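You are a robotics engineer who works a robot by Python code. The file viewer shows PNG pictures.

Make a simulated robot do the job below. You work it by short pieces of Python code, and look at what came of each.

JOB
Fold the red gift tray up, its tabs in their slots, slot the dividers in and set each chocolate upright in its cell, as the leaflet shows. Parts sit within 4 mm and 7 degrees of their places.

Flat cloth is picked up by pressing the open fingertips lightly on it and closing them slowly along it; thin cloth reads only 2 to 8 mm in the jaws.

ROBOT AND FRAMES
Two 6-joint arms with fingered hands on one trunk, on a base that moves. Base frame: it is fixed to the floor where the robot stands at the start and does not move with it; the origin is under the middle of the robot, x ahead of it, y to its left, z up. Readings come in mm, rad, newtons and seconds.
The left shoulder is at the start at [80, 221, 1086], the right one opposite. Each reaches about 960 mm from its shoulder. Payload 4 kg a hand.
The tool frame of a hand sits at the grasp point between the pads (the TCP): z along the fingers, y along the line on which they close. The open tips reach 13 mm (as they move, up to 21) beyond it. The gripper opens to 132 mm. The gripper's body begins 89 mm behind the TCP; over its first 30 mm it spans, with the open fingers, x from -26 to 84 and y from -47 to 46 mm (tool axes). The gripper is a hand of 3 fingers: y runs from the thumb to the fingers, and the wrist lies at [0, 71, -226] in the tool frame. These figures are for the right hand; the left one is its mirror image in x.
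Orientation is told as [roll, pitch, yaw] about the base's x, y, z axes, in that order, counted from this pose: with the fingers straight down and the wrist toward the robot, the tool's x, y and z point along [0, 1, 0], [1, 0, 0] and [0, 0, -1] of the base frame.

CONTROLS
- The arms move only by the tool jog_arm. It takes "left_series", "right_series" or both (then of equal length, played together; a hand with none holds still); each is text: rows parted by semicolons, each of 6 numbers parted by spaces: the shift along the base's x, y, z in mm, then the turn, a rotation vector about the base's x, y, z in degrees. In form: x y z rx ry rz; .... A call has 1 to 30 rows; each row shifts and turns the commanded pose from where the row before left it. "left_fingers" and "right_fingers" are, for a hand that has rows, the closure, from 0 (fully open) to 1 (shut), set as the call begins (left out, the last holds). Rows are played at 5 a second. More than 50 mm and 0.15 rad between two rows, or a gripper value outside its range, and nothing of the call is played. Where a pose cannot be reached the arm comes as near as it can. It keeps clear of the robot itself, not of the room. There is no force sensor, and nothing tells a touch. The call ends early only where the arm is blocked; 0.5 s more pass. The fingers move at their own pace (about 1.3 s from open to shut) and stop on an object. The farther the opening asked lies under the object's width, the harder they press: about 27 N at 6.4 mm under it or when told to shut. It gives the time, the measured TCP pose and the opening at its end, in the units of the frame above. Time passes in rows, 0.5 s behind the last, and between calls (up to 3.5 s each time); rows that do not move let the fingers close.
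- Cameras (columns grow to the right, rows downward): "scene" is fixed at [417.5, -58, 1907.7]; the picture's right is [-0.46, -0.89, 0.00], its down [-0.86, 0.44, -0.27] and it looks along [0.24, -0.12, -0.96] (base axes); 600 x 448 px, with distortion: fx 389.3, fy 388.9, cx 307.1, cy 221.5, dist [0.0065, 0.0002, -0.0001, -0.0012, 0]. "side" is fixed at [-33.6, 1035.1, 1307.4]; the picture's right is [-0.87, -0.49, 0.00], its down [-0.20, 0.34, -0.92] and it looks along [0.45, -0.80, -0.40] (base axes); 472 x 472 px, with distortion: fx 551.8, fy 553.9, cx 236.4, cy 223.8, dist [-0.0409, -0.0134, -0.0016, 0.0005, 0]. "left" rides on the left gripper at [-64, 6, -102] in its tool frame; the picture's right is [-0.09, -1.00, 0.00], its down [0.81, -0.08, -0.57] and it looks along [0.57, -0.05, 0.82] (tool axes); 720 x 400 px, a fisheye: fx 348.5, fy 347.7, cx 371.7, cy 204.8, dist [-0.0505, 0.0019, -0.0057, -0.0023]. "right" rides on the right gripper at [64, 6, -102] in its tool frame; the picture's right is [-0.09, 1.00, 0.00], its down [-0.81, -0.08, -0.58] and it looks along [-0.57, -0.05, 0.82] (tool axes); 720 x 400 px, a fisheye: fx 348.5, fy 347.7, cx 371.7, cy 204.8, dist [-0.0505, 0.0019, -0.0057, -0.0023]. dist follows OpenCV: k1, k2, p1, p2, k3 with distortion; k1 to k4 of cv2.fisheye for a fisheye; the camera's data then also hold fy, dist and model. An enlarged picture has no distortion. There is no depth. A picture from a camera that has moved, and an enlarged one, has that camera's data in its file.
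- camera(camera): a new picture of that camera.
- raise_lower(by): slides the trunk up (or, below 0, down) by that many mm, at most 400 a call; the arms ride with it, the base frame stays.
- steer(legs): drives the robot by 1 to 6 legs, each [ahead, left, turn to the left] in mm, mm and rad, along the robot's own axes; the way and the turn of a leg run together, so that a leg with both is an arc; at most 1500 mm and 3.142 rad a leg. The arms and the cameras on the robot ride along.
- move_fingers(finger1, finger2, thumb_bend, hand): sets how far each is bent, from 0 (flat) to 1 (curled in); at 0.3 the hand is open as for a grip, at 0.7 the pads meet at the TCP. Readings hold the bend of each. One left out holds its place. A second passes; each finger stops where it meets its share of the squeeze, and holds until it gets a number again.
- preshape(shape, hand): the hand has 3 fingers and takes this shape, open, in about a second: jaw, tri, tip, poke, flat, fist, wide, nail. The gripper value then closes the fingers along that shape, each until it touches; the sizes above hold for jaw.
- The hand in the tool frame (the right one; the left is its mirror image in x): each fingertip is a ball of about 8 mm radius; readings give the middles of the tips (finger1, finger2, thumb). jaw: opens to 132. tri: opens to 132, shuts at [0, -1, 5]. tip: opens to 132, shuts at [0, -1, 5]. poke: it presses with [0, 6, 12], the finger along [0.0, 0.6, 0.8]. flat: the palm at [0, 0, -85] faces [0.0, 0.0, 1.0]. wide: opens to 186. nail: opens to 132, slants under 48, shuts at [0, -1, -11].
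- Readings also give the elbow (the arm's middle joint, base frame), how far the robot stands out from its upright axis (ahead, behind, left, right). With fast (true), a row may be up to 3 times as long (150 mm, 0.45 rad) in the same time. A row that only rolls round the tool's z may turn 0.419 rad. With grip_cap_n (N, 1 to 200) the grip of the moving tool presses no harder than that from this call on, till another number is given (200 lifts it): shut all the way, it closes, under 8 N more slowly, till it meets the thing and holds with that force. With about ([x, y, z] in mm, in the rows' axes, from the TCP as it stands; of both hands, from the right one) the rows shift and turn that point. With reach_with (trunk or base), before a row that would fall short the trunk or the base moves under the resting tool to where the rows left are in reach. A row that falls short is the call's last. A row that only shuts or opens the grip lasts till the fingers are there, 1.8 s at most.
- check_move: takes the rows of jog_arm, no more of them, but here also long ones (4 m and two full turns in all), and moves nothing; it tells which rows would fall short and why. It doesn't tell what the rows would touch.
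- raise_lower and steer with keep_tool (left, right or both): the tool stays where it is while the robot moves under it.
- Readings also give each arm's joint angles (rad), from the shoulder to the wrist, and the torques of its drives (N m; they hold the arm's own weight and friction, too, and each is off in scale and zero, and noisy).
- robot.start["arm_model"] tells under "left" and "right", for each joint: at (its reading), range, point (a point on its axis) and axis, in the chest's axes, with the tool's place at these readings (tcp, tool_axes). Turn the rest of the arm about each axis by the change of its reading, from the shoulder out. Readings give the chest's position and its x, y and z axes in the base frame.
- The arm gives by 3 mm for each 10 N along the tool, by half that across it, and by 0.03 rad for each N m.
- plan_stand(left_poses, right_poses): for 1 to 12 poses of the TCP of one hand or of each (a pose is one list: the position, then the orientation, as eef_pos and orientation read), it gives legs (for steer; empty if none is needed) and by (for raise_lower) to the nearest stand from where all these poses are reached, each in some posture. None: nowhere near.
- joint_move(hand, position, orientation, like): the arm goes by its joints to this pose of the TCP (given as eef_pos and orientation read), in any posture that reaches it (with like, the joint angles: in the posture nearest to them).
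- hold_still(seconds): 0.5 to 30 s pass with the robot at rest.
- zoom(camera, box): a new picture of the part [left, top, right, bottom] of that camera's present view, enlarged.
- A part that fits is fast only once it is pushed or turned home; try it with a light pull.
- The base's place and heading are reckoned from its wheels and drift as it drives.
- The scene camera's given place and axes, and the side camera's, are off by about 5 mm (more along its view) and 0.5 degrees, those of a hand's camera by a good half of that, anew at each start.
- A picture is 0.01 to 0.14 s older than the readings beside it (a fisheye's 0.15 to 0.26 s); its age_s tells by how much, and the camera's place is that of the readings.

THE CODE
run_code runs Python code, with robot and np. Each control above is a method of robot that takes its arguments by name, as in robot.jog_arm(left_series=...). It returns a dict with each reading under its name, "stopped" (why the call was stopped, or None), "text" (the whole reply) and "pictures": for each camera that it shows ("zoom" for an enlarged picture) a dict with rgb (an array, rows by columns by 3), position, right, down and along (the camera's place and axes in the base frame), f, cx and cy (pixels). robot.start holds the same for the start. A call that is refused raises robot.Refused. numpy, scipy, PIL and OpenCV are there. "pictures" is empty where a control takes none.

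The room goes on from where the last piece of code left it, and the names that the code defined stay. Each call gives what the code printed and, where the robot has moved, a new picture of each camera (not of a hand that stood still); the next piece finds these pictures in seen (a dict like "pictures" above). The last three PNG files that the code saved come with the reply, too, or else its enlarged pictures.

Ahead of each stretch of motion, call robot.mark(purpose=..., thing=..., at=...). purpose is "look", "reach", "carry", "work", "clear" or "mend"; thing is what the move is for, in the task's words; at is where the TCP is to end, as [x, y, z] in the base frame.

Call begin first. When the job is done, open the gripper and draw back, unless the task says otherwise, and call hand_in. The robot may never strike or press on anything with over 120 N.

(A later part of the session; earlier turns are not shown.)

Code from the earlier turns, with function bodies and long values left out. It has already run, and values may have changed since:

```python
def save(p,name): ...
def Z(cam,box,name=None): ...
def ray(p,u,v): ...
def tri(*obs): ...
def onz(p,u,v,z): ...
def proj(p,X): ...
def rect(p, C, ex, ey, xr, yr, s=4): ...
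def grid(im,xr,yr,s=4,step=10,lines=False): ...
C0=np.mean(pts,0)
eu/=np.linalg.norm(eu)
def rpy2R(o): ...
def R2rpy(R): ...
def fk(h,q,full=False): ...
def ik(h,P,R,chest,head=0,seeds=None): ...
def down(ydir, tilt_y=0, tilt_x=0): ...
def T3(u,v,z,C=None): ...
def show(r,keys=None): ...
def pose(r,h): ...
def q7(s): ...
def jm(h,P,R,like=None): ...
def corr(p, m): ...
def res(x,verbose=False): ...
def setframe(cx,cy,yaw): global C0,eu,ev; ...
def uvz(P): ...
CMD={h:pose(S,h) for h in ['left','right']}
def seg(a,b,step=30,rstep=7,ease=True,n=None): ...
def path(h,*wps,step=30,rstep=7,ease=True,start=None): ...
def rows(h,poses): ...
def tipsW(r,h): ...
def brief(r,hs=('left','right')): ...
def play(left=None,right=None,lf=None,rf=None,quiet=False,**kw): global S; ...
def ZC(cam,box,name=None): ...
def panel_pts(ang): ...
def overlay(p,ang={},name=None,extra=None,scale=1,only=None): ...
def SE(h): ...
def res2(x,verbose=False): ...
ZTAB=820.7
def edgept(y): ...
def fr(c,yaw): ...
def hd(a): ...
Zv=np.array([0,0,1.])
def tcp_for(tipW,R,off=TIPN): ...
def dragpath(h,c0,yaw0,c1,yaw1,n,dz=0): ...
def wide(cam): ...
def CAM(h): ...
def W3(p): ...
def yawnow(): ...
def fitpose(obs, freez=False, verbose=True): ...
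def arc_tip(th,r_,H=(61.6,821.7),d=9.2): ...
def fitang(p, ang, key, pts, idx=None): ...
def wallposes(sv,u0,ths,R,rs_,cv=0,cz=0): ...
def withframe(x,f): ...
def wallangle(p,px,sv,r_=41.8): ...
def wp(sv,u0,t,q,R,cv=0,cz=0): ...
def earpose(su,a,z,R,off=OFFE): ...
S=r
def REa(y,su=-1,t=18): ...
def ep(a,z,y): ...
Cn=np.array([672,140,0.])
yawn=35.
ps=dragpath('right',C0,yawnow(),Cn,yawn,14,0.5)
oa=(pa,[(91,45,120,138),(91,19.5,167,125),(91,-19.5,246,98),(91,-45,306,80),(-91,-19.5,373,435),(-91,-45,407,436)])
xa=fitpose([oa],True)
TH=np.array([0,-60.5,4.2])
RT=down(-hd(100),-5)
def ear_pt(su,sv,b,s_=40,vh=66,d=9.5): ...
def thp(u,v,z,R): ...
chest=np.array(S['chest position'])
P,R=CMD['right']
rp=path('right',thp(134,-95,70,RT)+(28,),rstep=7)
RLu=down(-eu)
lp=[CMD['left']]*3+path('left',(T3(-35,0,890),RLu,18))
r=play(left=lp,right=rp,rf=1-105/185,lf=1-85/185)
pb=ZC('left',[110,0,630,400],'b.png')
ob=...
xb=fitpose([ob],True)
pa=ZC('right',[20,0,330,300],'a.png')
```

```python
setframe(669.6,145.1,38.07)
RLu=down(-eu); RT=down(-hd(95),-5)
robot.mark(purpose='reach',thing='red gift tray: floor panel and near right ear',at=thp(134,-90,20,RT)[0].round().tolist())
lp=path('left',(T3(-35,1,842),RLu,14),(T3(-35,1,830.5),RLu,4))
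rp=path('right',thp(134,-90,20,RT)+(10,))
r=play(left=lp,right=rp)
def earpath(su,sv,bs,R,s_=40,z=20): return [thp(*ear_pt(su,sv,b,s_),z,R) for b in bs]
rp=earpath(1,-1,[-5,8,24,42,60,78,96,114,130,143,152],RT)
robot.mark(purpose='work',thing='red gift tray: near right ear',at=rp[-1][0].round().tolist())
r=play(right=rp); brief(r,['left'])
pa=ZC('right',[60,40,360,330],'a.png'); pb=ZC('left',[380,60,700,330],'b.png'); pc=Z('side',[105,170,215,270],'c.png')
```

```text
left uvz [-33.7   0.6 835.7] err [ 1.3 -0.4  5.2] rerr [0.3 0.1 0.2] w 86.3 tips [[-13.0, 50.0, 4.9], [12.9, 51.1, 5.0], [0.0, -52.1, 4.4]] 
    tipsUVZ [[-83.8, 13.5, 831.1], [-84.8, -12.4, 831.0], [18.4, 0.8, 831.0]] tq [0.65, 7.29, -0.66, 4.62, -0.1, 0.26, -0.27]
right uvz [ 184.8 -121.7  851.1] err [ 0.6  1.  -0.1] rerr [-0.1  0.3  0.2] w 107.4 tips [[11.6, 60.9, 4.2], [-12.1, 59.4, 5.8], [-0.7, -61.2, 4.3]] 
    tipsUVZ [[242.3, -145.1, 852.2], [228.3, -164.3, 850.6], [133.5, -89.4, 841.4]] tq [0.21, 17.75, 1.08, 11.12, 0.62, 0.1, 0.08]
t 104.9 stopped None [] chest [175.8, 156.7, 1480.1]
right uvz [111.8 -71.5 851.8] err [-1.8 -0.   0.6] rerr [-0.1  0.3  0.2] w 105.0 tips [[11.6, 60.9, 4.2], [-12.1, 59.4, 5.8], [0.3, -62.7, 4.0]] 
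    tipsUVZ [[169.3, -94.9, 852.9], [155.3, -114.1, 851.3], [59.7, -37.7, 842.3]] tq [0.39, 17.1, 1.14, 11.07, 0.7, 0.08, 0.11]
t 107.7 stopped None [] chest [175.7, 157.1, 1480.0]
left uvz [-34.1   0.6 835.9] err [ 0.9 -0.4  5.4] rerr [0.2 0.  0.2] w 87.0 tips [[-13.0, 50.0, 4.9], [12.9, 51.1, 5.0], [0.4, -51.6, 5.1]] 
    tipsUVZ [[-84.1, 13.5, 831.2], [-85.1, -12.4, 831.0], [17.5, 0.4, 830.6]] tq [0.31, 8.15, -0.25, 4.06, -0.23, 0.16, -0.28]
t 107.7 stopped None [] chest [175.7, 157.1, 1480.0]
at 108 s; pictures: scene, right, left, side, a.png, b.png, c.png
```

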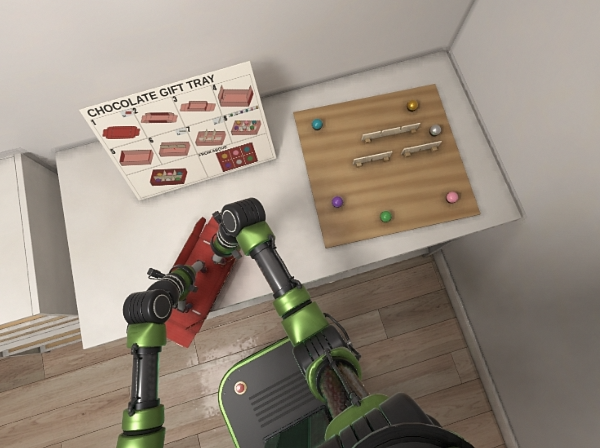

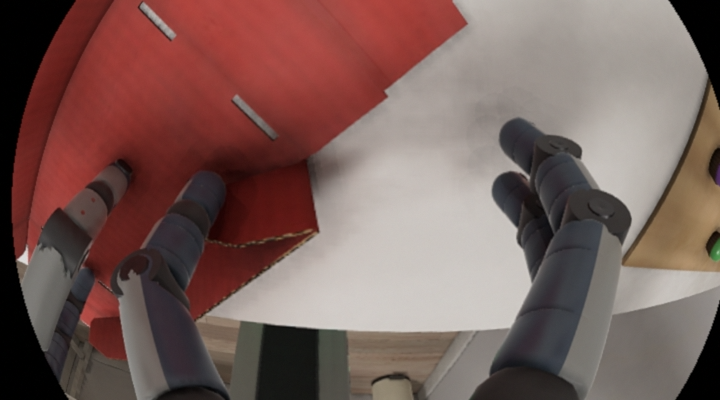

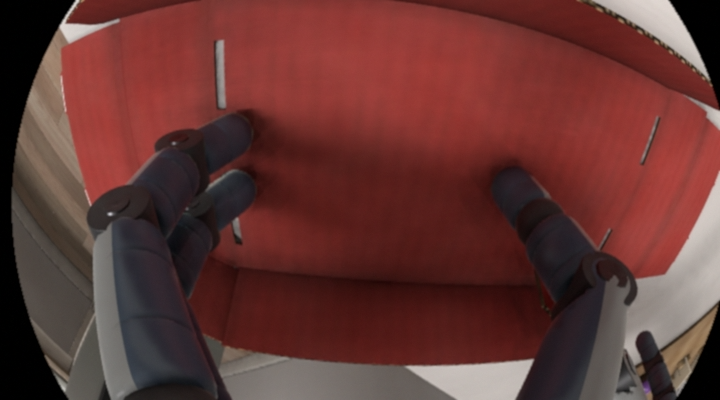

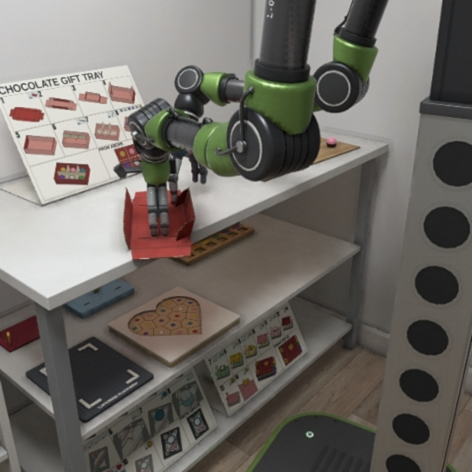

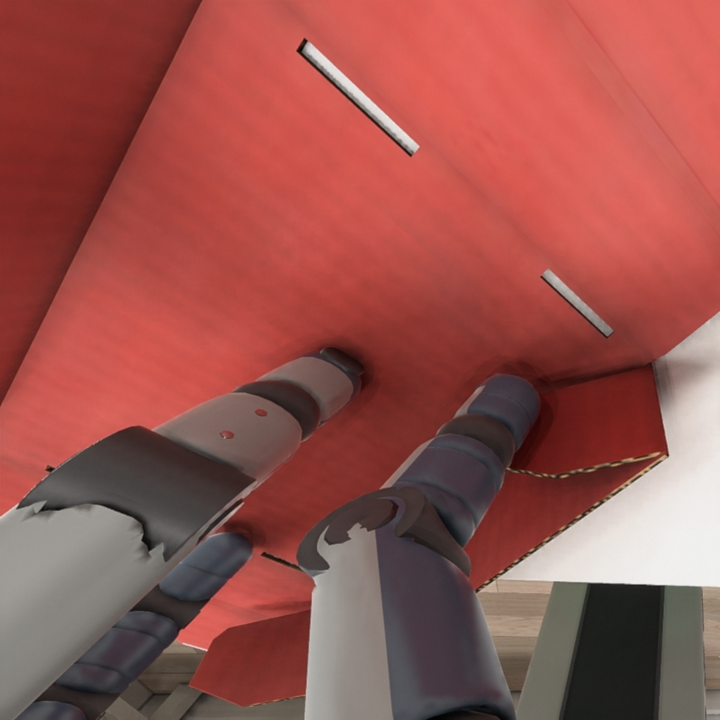

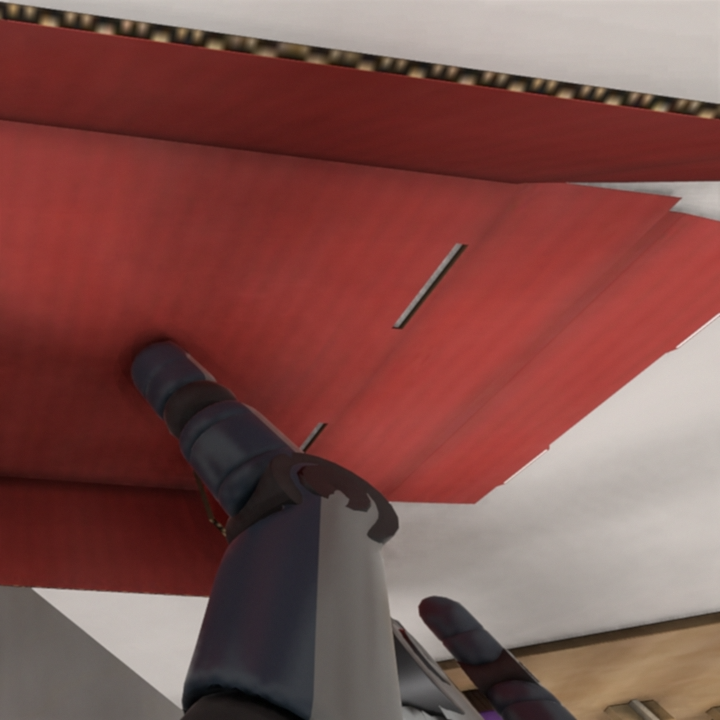

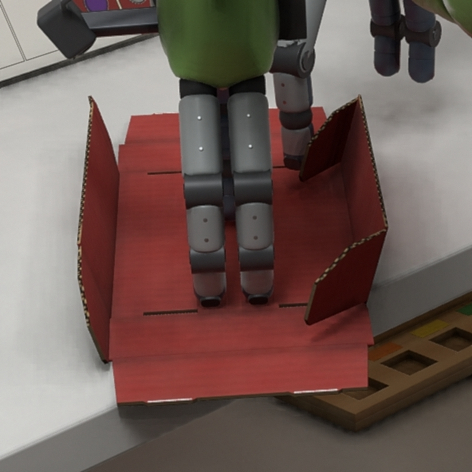

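```python
RT2=down(-hd(85),-5)
rp=earpath(1,-1,[140,120,98,76],RT)+[thp(128,-32,20,RT),thp(150,-10,20,down(-hd(93),-5)),thp(166,22,20,down(-hd(90),-5)),thp(171,55,20,down(-hd(87),-5)),thp(168,80,20,RT2),thp(155,92,20,RT2),thp(138,91,20,RT2)]
robot.mark(purpose='reach',thing='red gift tray: far right ear',at=rp[-1][0].round().tolist())
r=play(right=rp)
pa=ZC('right',[60,40,500,360],'a.png'); pc=Z('side',[105,170,215,270],'c.png')
```

```text
right uvz [181.4  51.5 850.9] err [-0.4  1.4 -0.3] rerr [-0.3  0.1  0.3] w 104.7 tips [[11.6, 60.9, 4.2], [-12.1, 59.4, 5.8], [0.3, -62.7, 4.0]] 
    tipsUVZ [[234.0, 18.6, 852.3], [216.9, 2.1, 850.6], [136.0, 93.9, 841.2]] tq [0.98, 27.03, 1.34, 10.49, 0.7, 0.27, 0.04]
t 110.5 stopped None [] chest [177.1, 158.6, 1479.4]
at 111 s; pictures: scene, right, side, a.png, c.png
```

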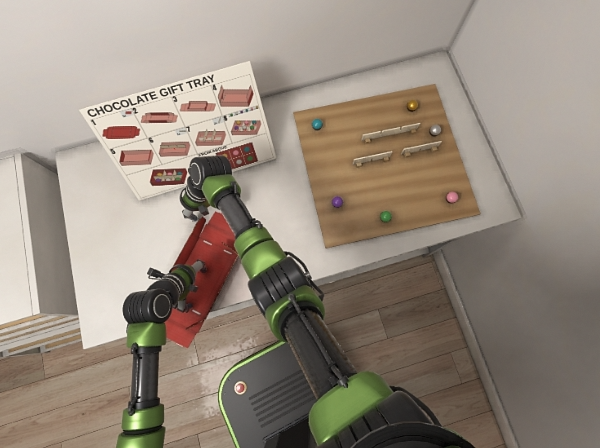

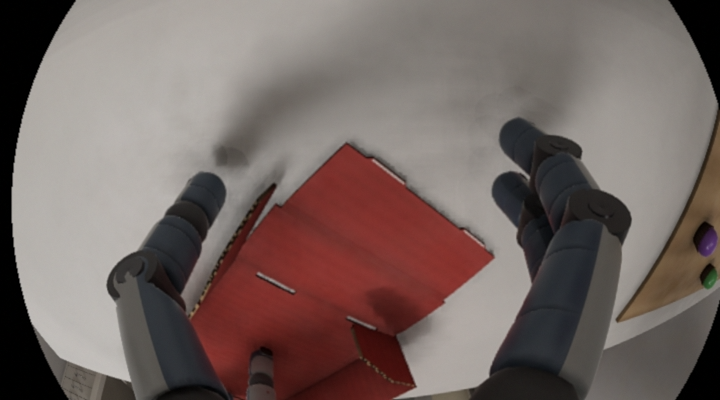

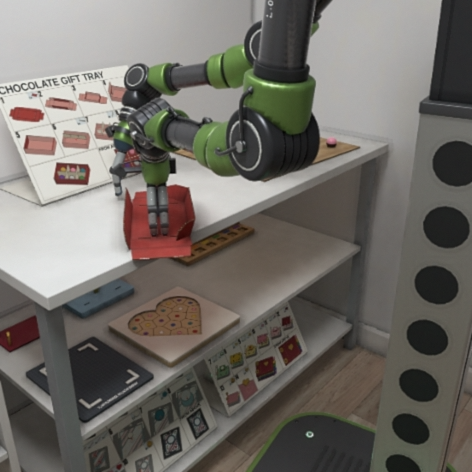

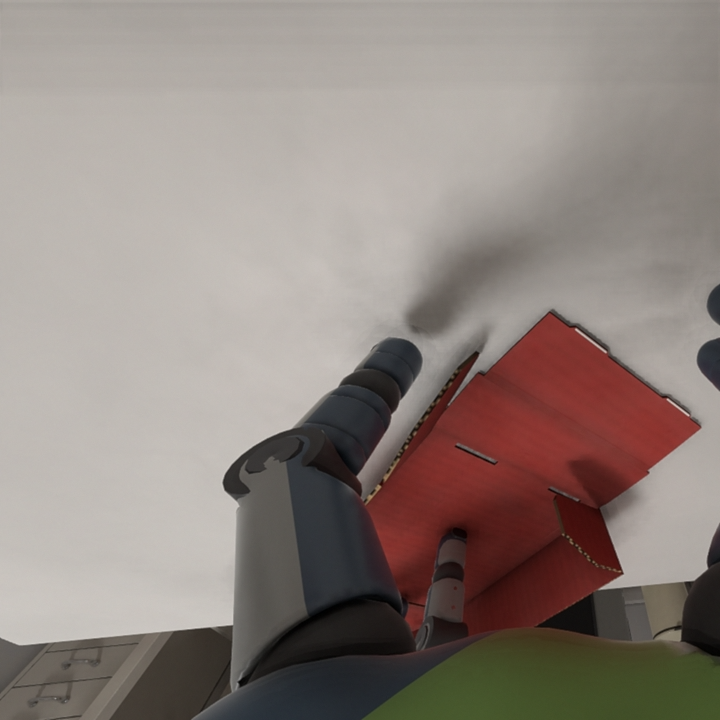

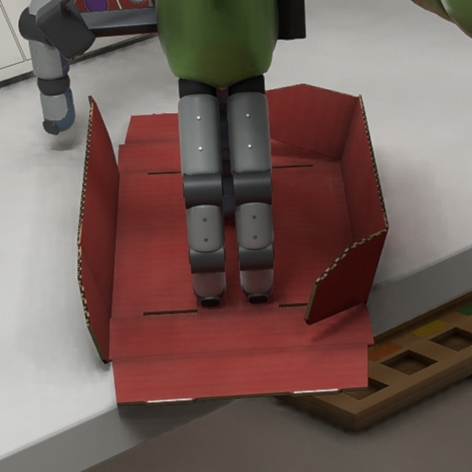

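```python
oa=(pa,[(91,45,456,444),(91,19.5,496,463),(91,-19.5,549,489),(182,55.6,551,311),(182,-55.6,701,427)])
xa=fitpose([oa],True)
withframe(xa,lambda:fitang(pa,{'N':78,'eNR':75},['eNR','N'],[('eNR',4,584,552),('eNR',3,560,532),('eNR',5,621,573)]))
rp=earpath(1,1,[-5,8,24,42,60,78,96,114,130,143,152],RT2)
robot.mark(purpose='work',thing='red gift tray: far right ear',at=rp[-1][0].round().tolist())
r=play(right=rp)
pc=Z('side',[105,170,215,270],'c.png')
rp=earpath(1,1,[140,120,98,78,64],RT2)
robot.mark(purpose='clear',thing='red gift tray: far right ear',at=rp[-1][0].round().tolist())
r=play(right=rp)
pa=ZC('right',[40,40,480,360],'a.png'); pc=Z('side',[105,170,215,270],'b.png')
```

```text
pose [668.61 146.78  37.67  -1.23] maxres 1.116297655904532
{'eNR': np.float64(77.7), 'N': np.float64(79.6)} res [ 5. 10. -3. -6. -3.  3.]
right uvz [106.6  -1.2 850.7] err [-0.5  0.9 -0.5] rerr [-0.3  0.   0.2] w 104.7 tips [[11.6, 60.9, 4.2], [-12.1, 59.4, 5.8], [0.3, -62.7, 4.0]] 
    tipsUVZ [[159.2, -34.3, 852.1], [142.1, -50.7, 850.4], [61.4, 41.3, 841.0]] tq [0.34, 20.28, 1.06, 11.23, 0.83, 0.34, 0.07]
t 113.3 stopped None [] chest [176.7, 158.5, 1479.4]
right uvz [164.6  -4.7 850.9] err [ 0.6  2.  -0.3] rerr [0.  0.1 0.2] w 105.0 tips [[11.6, 60.9, 4.2], [-12.1, 59.4, 5.8], [0.3, -62.7, 4.0]] 
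    tipsUVZ [[217.2, -37.8, 852.0], [200.1, -54.2, 850.3], [119.3, 37.8, 841.5]] tq [0.55, 21.88, 1.15, 12.0, 0.5, 0.14, 0.06]
t 114.8 stopped None [] chest [177.0, 158.4, 1479.4]
at 115 s; pictures: scene, right, side, c.png, a.png, b.png
```

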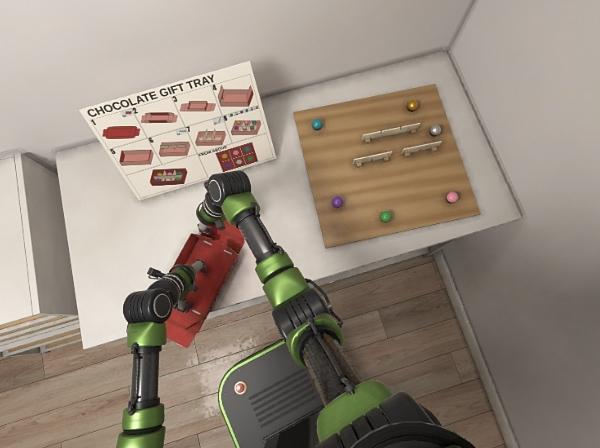

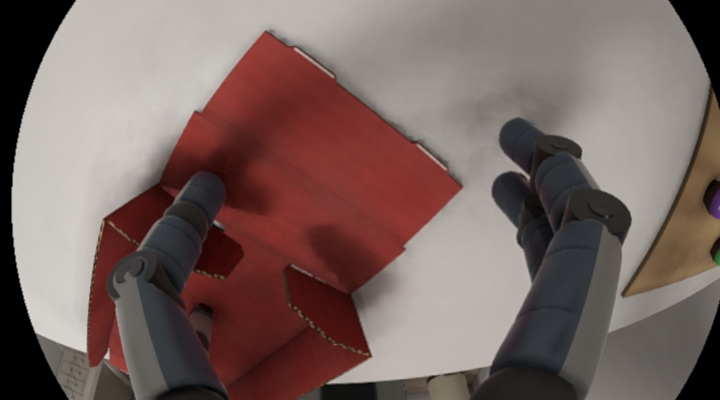

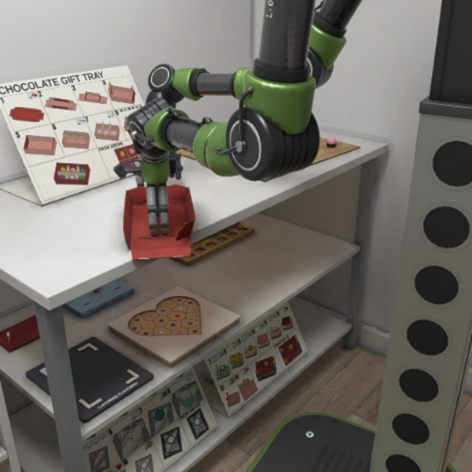

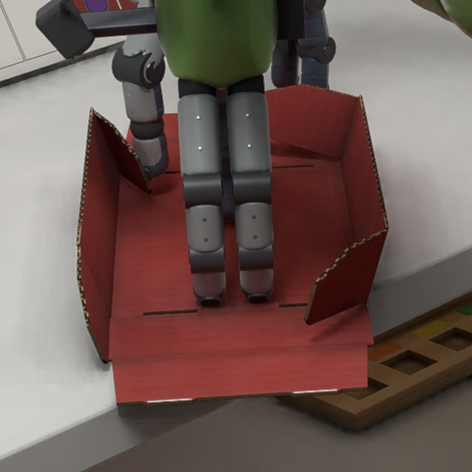

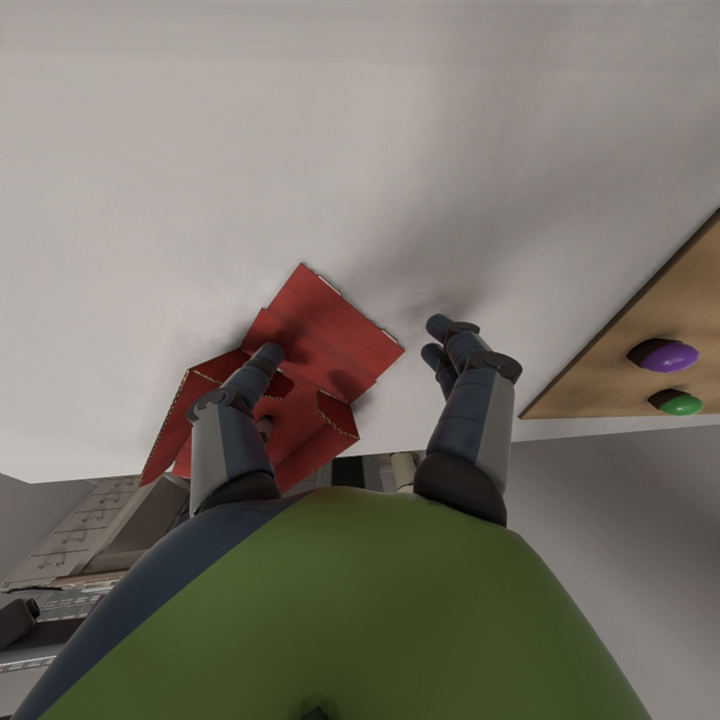

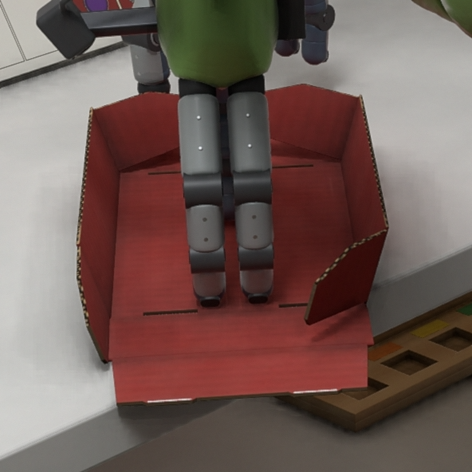

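```python
RTl=down(-hd(-60),-5); RRu=down(eu)
print([s_ for s_ in ik('right',T3(40,0,832),RRu,chest,-0.007) if s_[4]<0],[s_ for s_ in ik('right',T3(40,0,895),RRu,chest,-0.007) if s_[4]<0])
P,R=CMD['right']; Pl,Rl=CMD['left']
lp=path('left',(Pl+Zv*14,Rl,8),(Pl+Zv*62,Rl,18),thp(-136,92,68,RTl)+(32,),ease=False)
rp=path('right',(P+Zv*20+eu*4,R,10),(P+Zv*50+eu*4,R,15),(T3(40,0,895),RRu,22),ease=False)
print(len(lp),len(rp))
rp=[CMD['right']]*1+rp
robot.mark(purpose='reach',thing='red gift tray: floor panel and far left ear',at=thp(-136,92,20,RTl)[0].round().tolist())
r=play(left=lp[:3],right=rp[:3],quiet=True)
r=play(left=lp[3:],right=rp[3:],lf=1-105/185,rf=1-56/185)
pa=ZC('right',[90,0,610,400]); overlay(pa,{'F':79,'N':78,'eNL':33,'eFL':0,'eFR':78,'eNR':78},'a.png');
```

```text
[array([-0.25,  0.36,  1.07,  0.64, -1.72,  1.16])] [array([-0.25,  0.33,  1.3 ,  0.67, -1.88,  1.28])]
11 12
left uvz [-195.7   98.7  901.4] err [-0.4 -1.7  2.2] rerr [-0.1 -0.1  0.2] w 105.4 tips [[-12.2, 60.8, 5.3], [12.0, 62.0, 5.6], [-0.3, -61.6, 4.6]] 
    tipsUVZ [[-254.5, 119.1, 901.2], [-259.0, 95.3, 901.0], [-135.2, 90.6, 891.6]] tq [-0.08, 10.11, -0.43, 7.33, 0.23, 0.27, -0.09]
right uvz [ 40.4   1.4 896. ] err [0.4 1.4 1. ] rerr [-0.  -0.  -0.1] w 55.8 tips [[11.7, 35.9, 4.9], [-11.7, 36.4, 5.4], [0.1, -36.4, 4.0]] 
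    tipsUVZ [[76.4, 13.0, 891.1], [76.8, -10.4, 890.6], [4.0, 1.5, 892.0]] tq [1.12, 21.27, 1.03, 10.69, 0.8, 0.08, 0.08]
t 118.5 stopped None [] chest [176.7, 158.7, 1479.5]
at 118 s; pictures: scene, right, left, side, a.png
```

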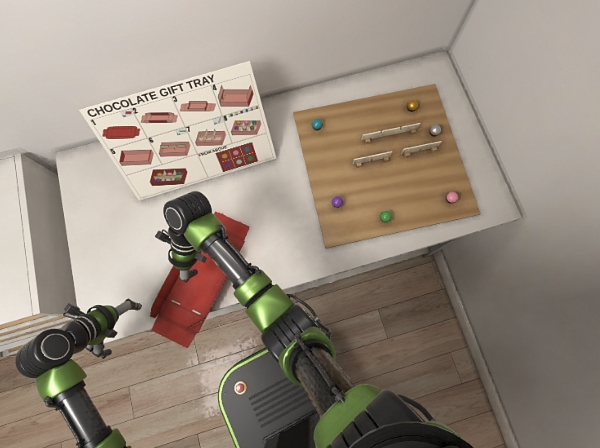

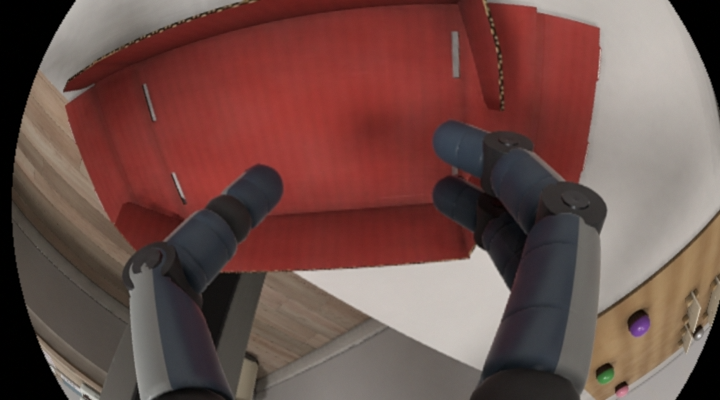

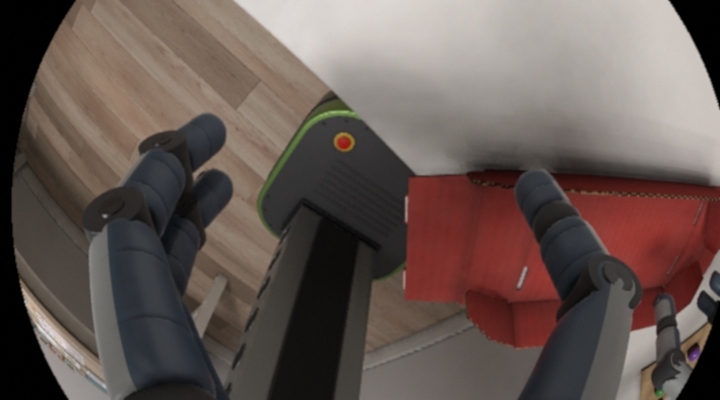

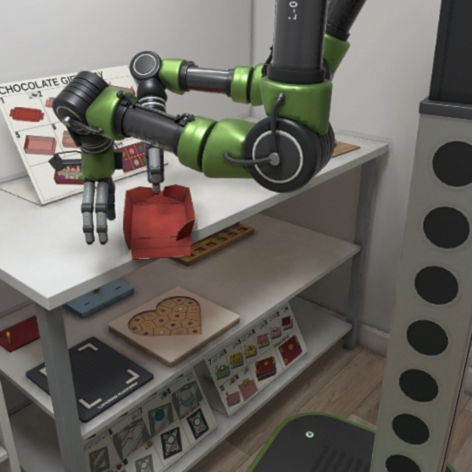

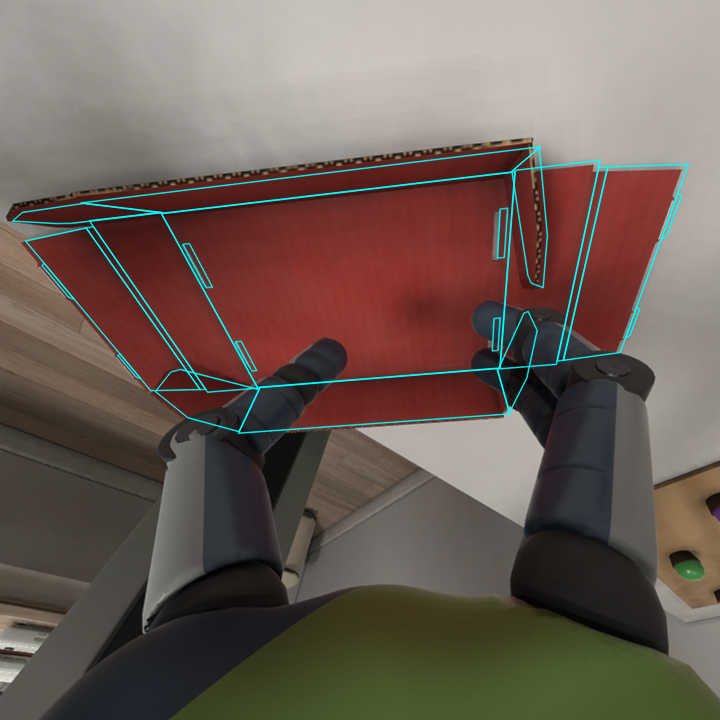

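```python
robot.mark(purpose='reach',thing='red gift tray: floor panel and far left ear',at=thp(-136,92,18,RTl)[0].round().tolist())
r=play(right=path('right',(T3(38,-1,841),RRu,14),(T3(38,-1,829.5),RRu,4)),left=path('left',thp(-136,92,18,RTl)+(9,)))
def earL(sv,bs): 
    return [thp(ear_pt(-1,sv,b)[0],ear_pt(-1,sv,b)[1]+1.5,18,RTl) for b in bs]
lp=earL(1,[-3,10,26,44,62,80,98,116,132,145,153])
robot.mark(purpose='work',thing='red gift tray: far left ear',at=lp[-1][0].round().tolist())
r=play(left=lp)
pc=Z('side',[105,170,215,270],'c.png'); pa=ZC('right',[90,0,610,400],'a.png')
lp=earL(1,[140,120,98,76])+[thp(u,v,18,RTl) for u,v in [(-129,32),(-149,12),(-163,-14),(-164,-40),(-155,-58),(-143,-63)]]
robot.mark(purpose='reach',thing='red gift tray: near left ear',at=lp[-1][0].round().tolist())
r=play(left=lp)
pb=ZC('left',[330,60,680,350],'b.png')
```

```text
left uvz [-196.4   99.7  850.3] err [-1.1 -0.7  1.1] rerr [-0.1 -0.2  0.2] w 105.4 tips [[-12.2, 60.8, 5.3], [12.0, 62.0, 5.6], [-0.3, -61.6, 4.6]] 
    tipsUVZ [[-255.2, 120.2, 850.2], [-259.7, 96.4, 849.9], [-135.9, 91.7, 840.5]] tq [-0.06, 10.65, 0.01, 7.34, 0.26, 0.11, -0.07]
right uvz [ 37.2  -0.5 836.3] err [-0.8  0.5  6.8] rerr [-0.1 -0.1 -0.1] w 55.4 tips [[11.7, 35.9, 4.9], [-11.7, 36.4, 5.4], [-0.6, -36.5, 3.5]] 
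    tipsUVZ [[73.2, 11.2, 831.5], [73.6, -12.2, 831.0], [0.7, -1.0, 832.7]] tq [-0.12, 13.83, 1.11, 6.13, 0.29, 1.19, -0.61]
t 120.8 stopped None [] chest [175.5, 157.8, 1479.8]
left uvz [-121.2   50.1  851.7] err [1.  0.8 2.5] rerr [-0.1 -0.   0.1] w 105.8 tips [[-12.2, 60.8, 5.3], [12.0, 62.0, 5.6], [-0.3, -61.6, 4.6]] 
    tipsUVZ [[-179.9, 70.6, 851.6], [-184.5, 46.8, 851.4], [-60.8, 41.9, 841.9]] tq [0.04, 11.6, -0.39, 7.78, 0.28, 0.43, -0.14]
t 123.5 stopped None [] chest [175.3, 157.8, 1479.7]
left uvz [-202.2  -54.1  849.7] err [0.1 0.5 0.5] rerr [-0.1 -0.1  0.1] w 105.2 tips [[-12.2, 60.8, 5.3], [12.0, 62.0, 5.6], [-0.3, -61.6, 4.6]] 
    tipsUVZ [[-260.9, -33.6, 849.6], [-265.5, -57.4, 849.4], [-141.8, -62.3, 839.9]] tq [1.06, 2.14, -0.66, 7.21, 0.22, 0.35, -0.17]
t 125.9 stopped None [] chest [175.2, 158.2, 1479.7]
at 126 s; pictures: scene, right, left, side, c.png, a.png, b.png
```

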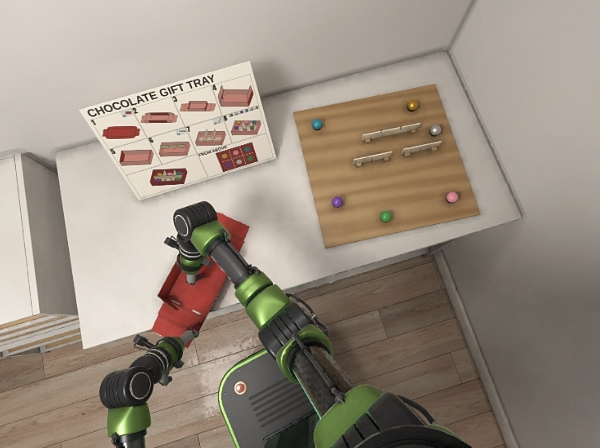

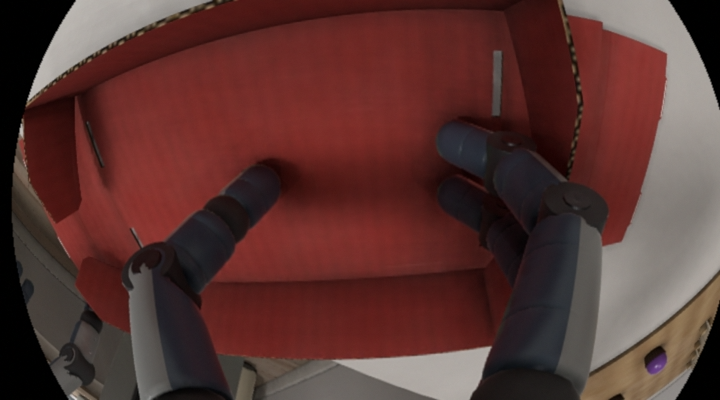

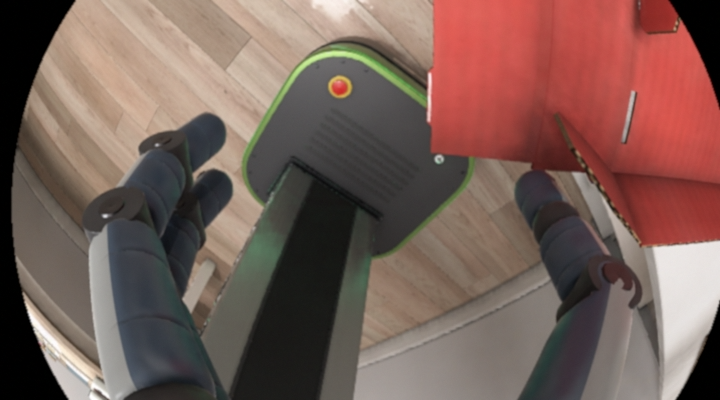

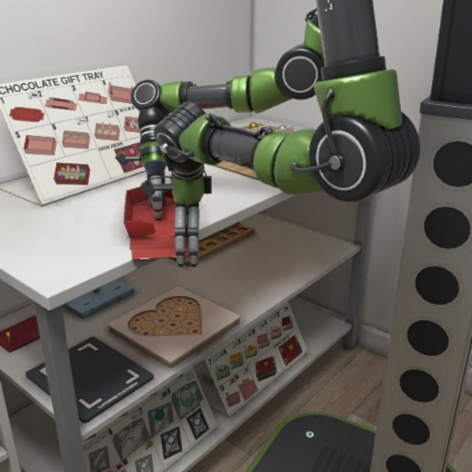

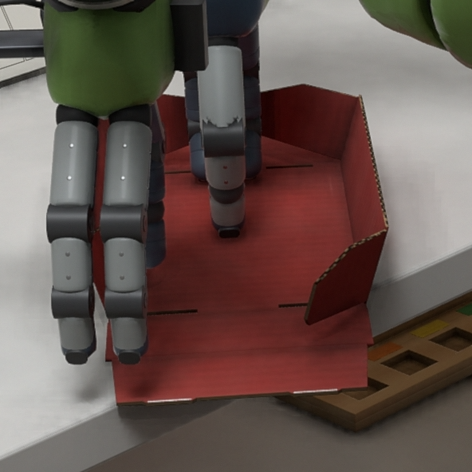

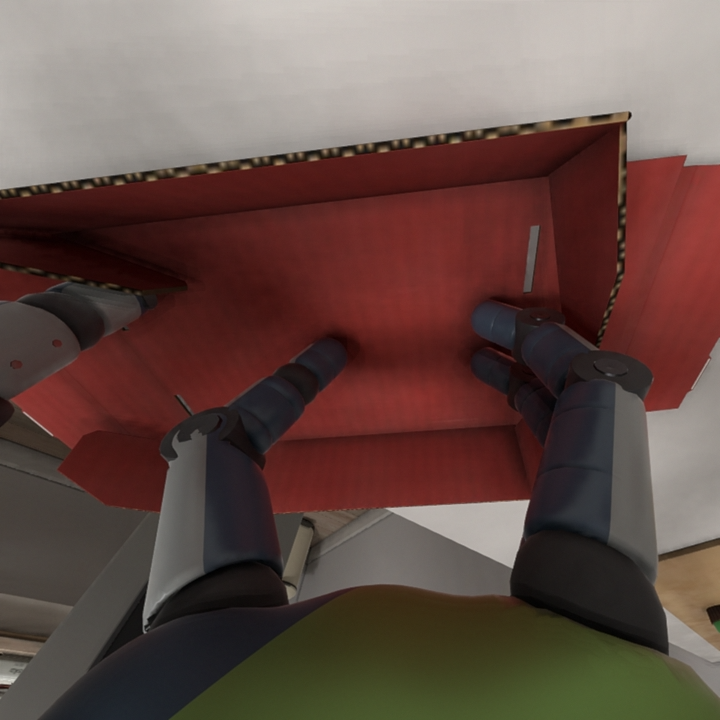

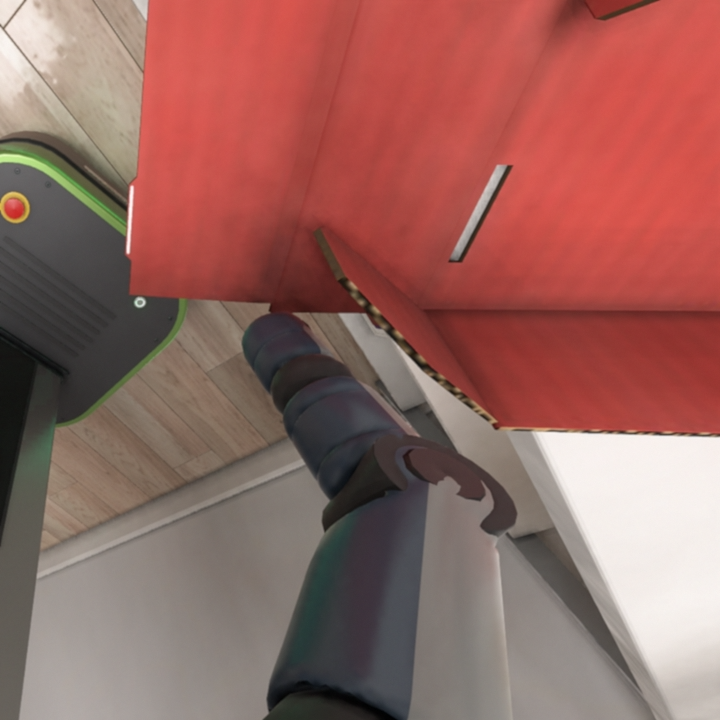

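```python
def earL(sv,bs,dv=-1): 
    return [thp(ear_pt(-1,sv,b)[0],ear_pt(-1,sv,b)[1]+dv,18,RTl) for b in bs]
lp=earL(-1,[30,46,63,80,98,116,132,144,151])
robot.mark(purpose='work',thing='red gift tray: near left ear',at=lp[-1][0].round().tolist())
r=play(left=lp)
lp=earL(-1,[140,120,98,76])+[thp(u,v,z,RTl) for u,v,z in [(-130,-34,20),(-150,-34,26)]]
robot.mark(purpose='clear',thing='red gift tray: near left ear',at=lp[-1][0].round().tolist())
r=play(left=lp)
pb=ZC('left',[330,0,700,350],'b.png'); pc=Z('side',[105,170,215,270],'c.png'); pa=ZC('right',[20,0,330,380],'a.png')
```

```text
left uvz [-123.6  -31.1  849.9] err [-0.4 -0.2  0.7] rerr [-0.   0.   0.1] w 106.0 tips [[-12.2, 60.8, 5.3], [12.0, 62.0, 5.6], [-0.3, -61.6, 4.6]] 
    tipsUVZ [[-182.3, -10.6, 849.9], [-186.9, -34.4, 849.7], [-63.2, -39.3, 840.0]] tq [0.46, 7.37, -0.27, 7.85, 0.3, 0.33, -0.15]
t 128.3 stopped None [] chest [175.5, 158.1, 1479.7]
left uvz [-207.2  -26.1  857.9] err [ 2.1 -0.5  0.7] rerr [-0.2 -0.2  0.1] w 106.1 tips [[-12.2, 60.8, 5.3], [12.0, 62.0, 5.6], [-0.3, -61.6, 4.6]] 
    tipsUVZ [[-265.9, -5.5, 857.6], [-270.5, -29.3, 857.4], [-146.7, -34.3, 848.3]] tq [-0.3, 1.93, -0.38, 7.49, 0.12, 0.15, -0.04]
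t 130.1 stopped None [] chest [175.1, 158.1, 1479.7]
at 130 s; pictures: scene, right, left, side, b.png, c.png, a.png
```

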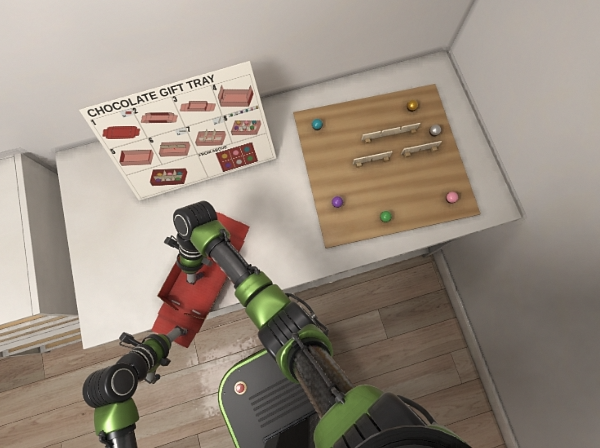

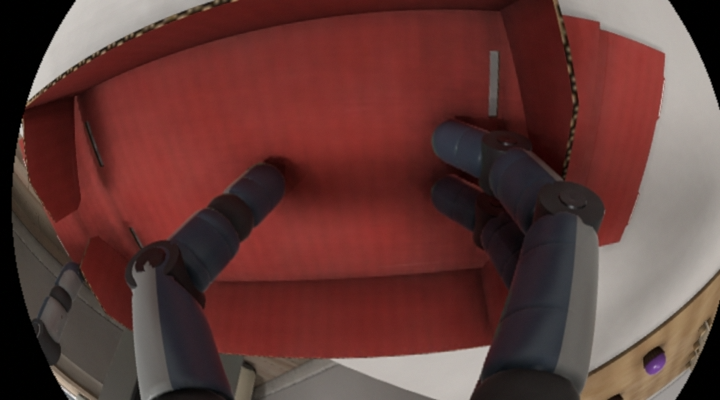

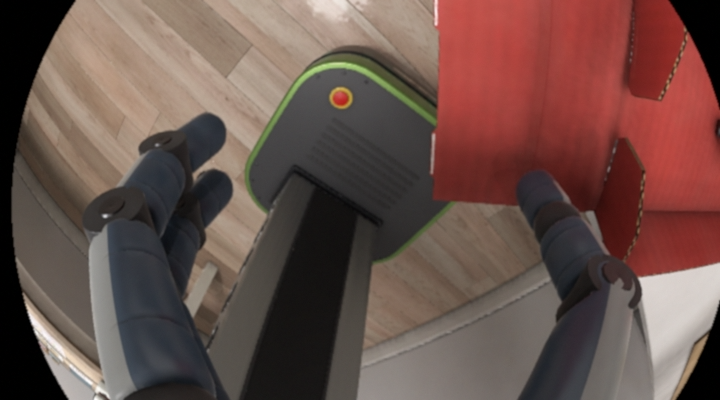

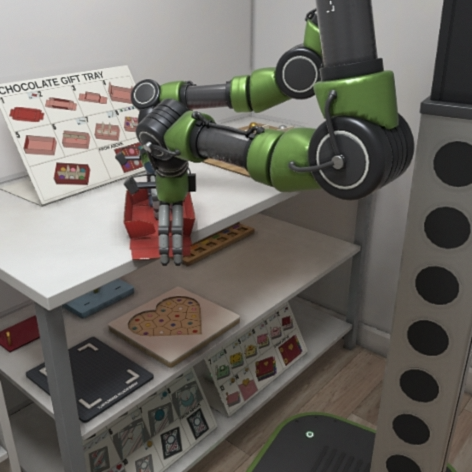

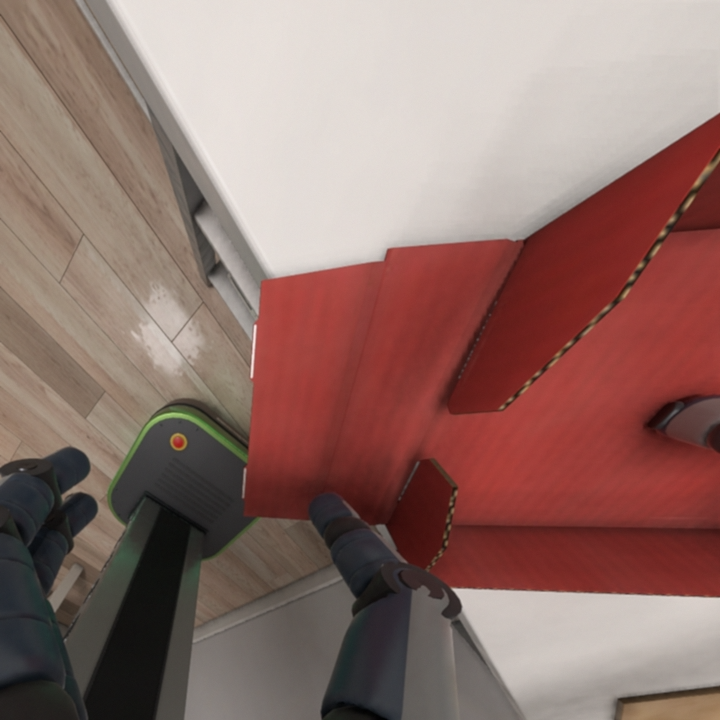

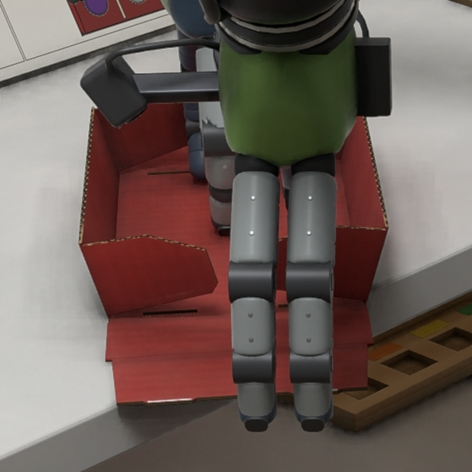

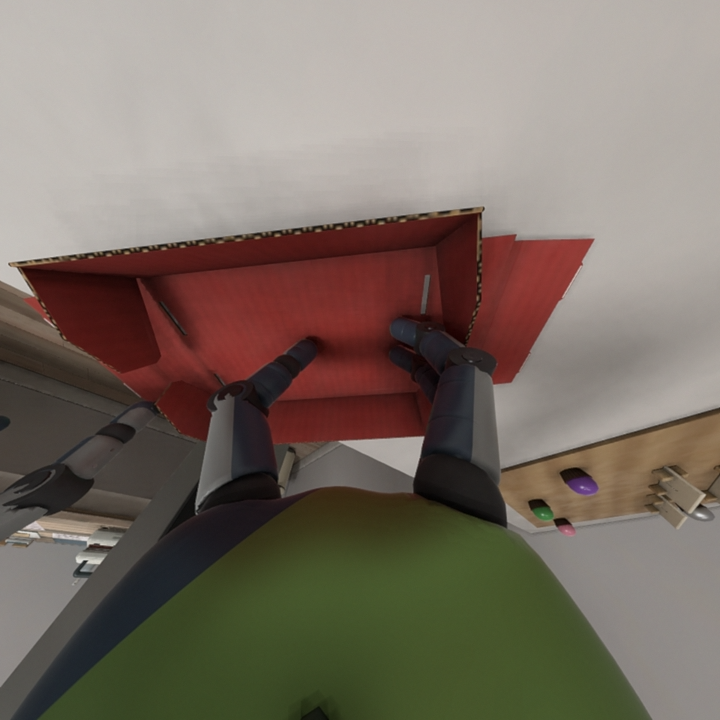

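```python
ob=(pb,[(-182,55.6,261,282),(-182,-55.6,244,516),(-137.5,61.6,388,249),(-93.3,61.6,522,240)])
xb=fitpose([ob])
oa=(pa,[(91,45,428,275),(91,19.5,424,313),(182,55.6,594,239),(182,-55.6,512,382),(-91,45,161,301),(-91,19.5,186,335),(137.5,61.6,515,235)])
xa=fitpose([oa],True)
withframe(xa,lambda:fitang(pa,{'F':78},['F'],[('F',3,10,264),('F',2,484,208)]))
withframe(xb,lambda:fitang(pb,{'F':76,'N':78,'eFL':80,'eNL':78},['F','N','eFL','eNL'],[('eFL',4,622,295),('eFL',3,502,409),('eFL',2,449,412),('eNL',3,456,489),('eNL',2,433,459),('eNL',4,446,545)]))
withframe(xb,lambda:print('edge',uvz(onz(pb,270,277,ZTAB)),uvz(onz(pb,100,0,ZTAB))))
withframe(xb,lambda:overlay(pb,{'F':76,'N':77,'eFL':80,'eNL':78},'a.png'));
```

```text
pose [667.82 146.04  38.    -0.  ] maxres 1.1050522020315157
pose [667.08 146.12  37.96  -0.64] maxres 1.6982933289759785
{'F': np.float64(75.4)} res [-4.  1.  3.  1.]
{'F': np.float64(74.1), 'N': np.float64(74.1), 'eFL': np.float64(78.9), 'eNL': np.float64(80.5)} res [-2. -1. -1. -1.  4.  1.  1. -3. -0. -0. -2.  3.]
edge [-180.17   57.62  820.7 ] [-234.14  116.47  820.7 ]
at 130 s; pictures: a.png
```

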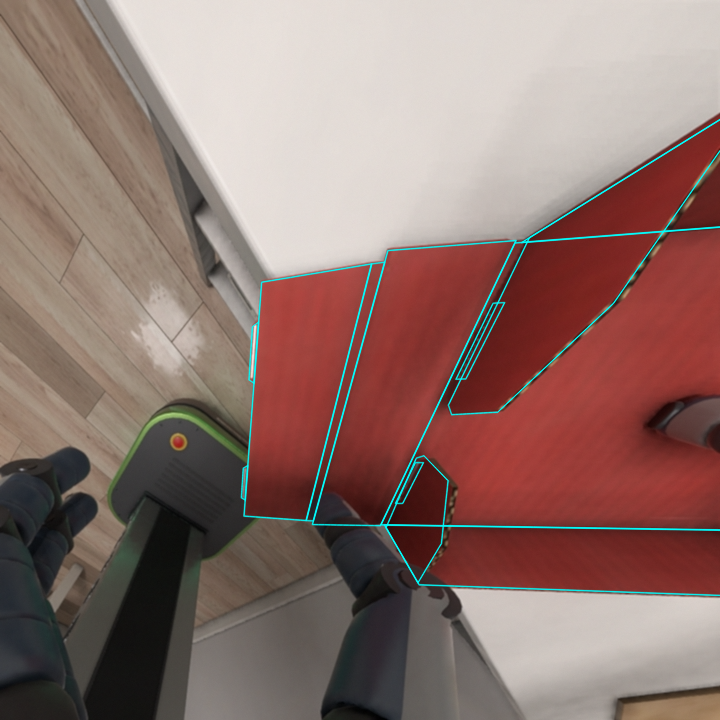

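```python
setframe(667.6,146.1,38.0)
def FOFF(w): return np.array([0,w/2+8,5.])
def TOFF(w): return np.array([0,-(w/2+8.5),4.3])
H0=821.7
def Rend(su,t): return down(su*eu,t)
def fpose(su,a,z,t,w,v=0):  # finger tips' middle at |u|=a, height z over the hinge plane
    R=Rend(su,t); return (tcp_for(T3(su*a,v,H0+z),R,FOFF(w)),R)
def tpose(su,a,z,t,w,v=0):
    R=Rend(su,t); return (tcp_for(T3(su*a,v,H0+z),R,TOFF(w)),R)
def chain(t0,t1,t2,r_,d=9.2):
    a=np.radians([t0,t0+t1,t0+t1+t2]); p=np.array([96.4,0.])
    for an,l in zip(a,(42.4,4.6,r_)): p=p+l*np.array([np.cos(an),np.sin(an)])
    return p+d*np.array([np.sin(a[2]),-np.cos(a[2])])
for k_ in [(0,0,0,29),(20,6,5,29),(40,14,12,28),(60,23,20,27),(72,30,26,26),(80,36,32,25)]: print(k_,chain(*k_))
lp=path('left',fpose(-1,205,-22,42,48)+(20,),fpose(-1,173,-22,42,48)+(9,))
print(len(lp),robot.check_move(left_series=rows('left',lp))['text'])
robot.mark(purpose='reach',thing='red gift tray: left end flap',at=lp[-1][0].round().tolist())
r=play(left=lp,lf=1-48/185)
pb=ZC('left',[220,60,560,330],'b.png'); pc=Z('side',[105,190,215,300],'c.png')
```

```text
(0, 0, 0, 29) [172.4  -9.2]
(20, 6, 5, 29) [169.97  23.57]
(40, 14, 12, 28) [151.38  52.81]
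(60, 23, 20, 27) [121.05  69.66]
(72, 30, 26, 26) [99.79 70.98]
(80, 36, 32, 25) [85.42 66.94]
14 left hand would fall short: row 7, 8, 9 (row 7: the arm would meet the robot's body; short by 5.0 mm and 0.087 rad; another posture of the arm reaches the last pose; with reach_with the robot looks for a place from which the rows are in reach)
left fingertips at the last pose, as now bent (base frame): [[557.0, 306.0, 782.0], [538.0, 292.0, 782.0], [603.0, 228.0, 865.0]]
!! clock: 132.1
left_eef_pos: [544.7, 292.9, 835.1]
left_orientation: [-0.014, 0.492, 2.192]
left_grip_width: 47.3
left_shape: wide
left_bend: [0.55, 0.55, 0.56]
left_fingertips: [[-11.8, 32.4, 5.7], [12.1, 32.1, 6.0], [0.6, -32.9, 4.0]]
left_joint angles: [0.269, -0.445, 0.0, 1.758, 1.265, -1.134, 1.438]
left_joint torques: [-0.3, -0.33, -0.33, 7.42, 0.45, -0.01, -0.06]
left_elbow: [132.8, 343.4, 1123.7]
left hand out of reach, approached as far as the arm can: row 7 (row 7: the arm would meet the robot's body; short by 6.0 mm and 0.105 rad)
right_eef_pos: [694.0, 117.3, 834.8]
right_orientation: [0.001, -0.004, -0.904]
right_grip_width: 56.4
right_shape: wide
right_bend: [0.53, 0.53, 0.53]
right_fingertips: [[11.8, 36.2, 5.6], [-11.8, 34.9, 5.0], [0.1, -36.8, 4.3]]
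right_joint angles: [-0.26, 0.353, 0.0, 1.096, 0.637, -1.733, 1.169]
right_joint torques: [-0.37, 11.94, 1.05, 5.08, 0.06, 0.66, -0.14]
right_elbow: [413.4, -22.9, 1141.5]
left joints allow a turn about the tool's z of: [4.887, -0.873]
trunk travel left (down, up): [-732.0, 108.0]
robot x, y, heading: [173.5, 157.8, -0.007]
stands out: [620.0, 290.0, 334.0, 308.0]
chest position: [175.3, 158.0, 1479.7]
chest axes: [[1.0, -0.0089, -0.0003], [0.0089, 1.0, -0.0001], [0.0003, 0.0001, 1.0]]
Traceback (most recent call last):
  File "code69", line 19, in <module>
    r=play(left=lp,lf=1-48/185)
  File "code19", line 54, in play
    raise RuntimeError('stopped')
RuntimeError: stopped
at 132 s; pictures: scene, left, side
```

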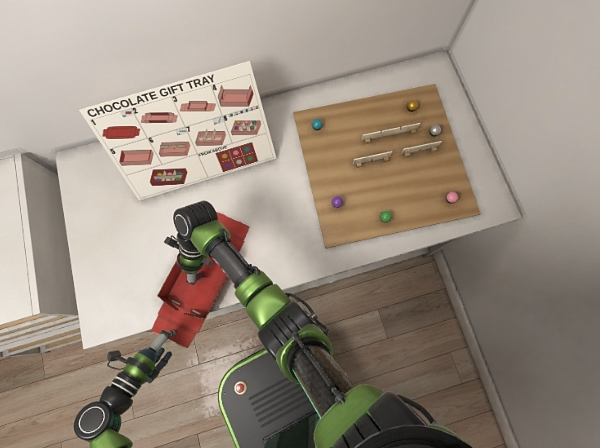

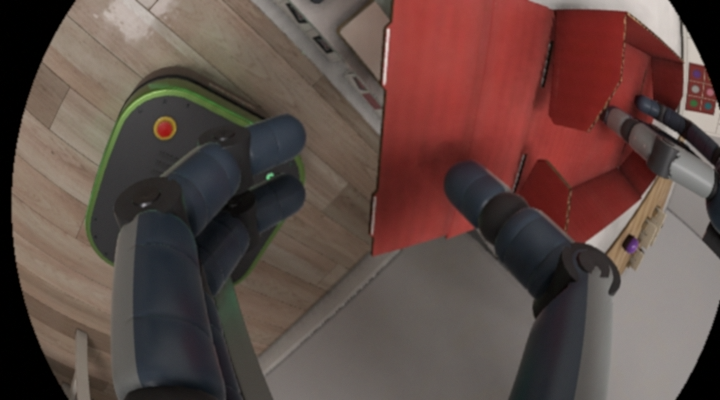

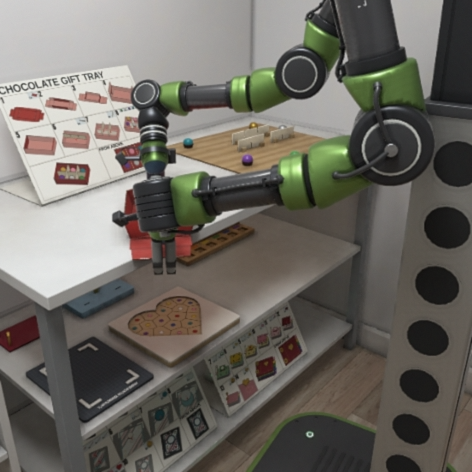

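```python
def ok(left=None,right=None):
    a={}
    n=max(len(left or []),len(right or []))
    for h,p in (('left',left),('right',right)):
        if p: a[h+'_series']=rows(h,(list(p)+[p[-1]]*n)[:min(n,30)])
    t=robot.check_move(**a)['text']
    if 'fall short' in t: print(t); raise RuntimeError('check failed')
lp=[fpose(-1,a,z,t,48,v) for a,z,t,v in [(209,-13,30,-6),(201,-19,33,-4),(192,-22,36,-2),(183,-22,39,-1),(176,-22,41,0),(173,-22,42,0)]]
ok(left=lp)
r=play(left=lp)
pb=ZC('left',[220,60,560,330],'b.png'); pc=Z('side',[105,190,215,300],'c.png')
```

```text
left uvz [-152.7   -2.   826.7] err [-0.1 -2.   1.9] rerr [-0.2  0.  -0.3] w 48.0 tips [[-11.8, 32.4, 5.7], [12.1, 32.1, 6.0], [0.6, -32.9, 4.0]] 
    tipsUVZ [[-172.9, 9.8, 800.7], [-172.6, -14.1, 800.8], [-125.6, -2.7, 845.8]] tq [0.66, 1.71, -0.36, 6.6, 0.6, -0.57, -0.11]
t 133.9 stopped None [] chest [175.1, 158.2, 1479.7]
at 134 s; pictures: scene, left, side, b.png, c.png
```

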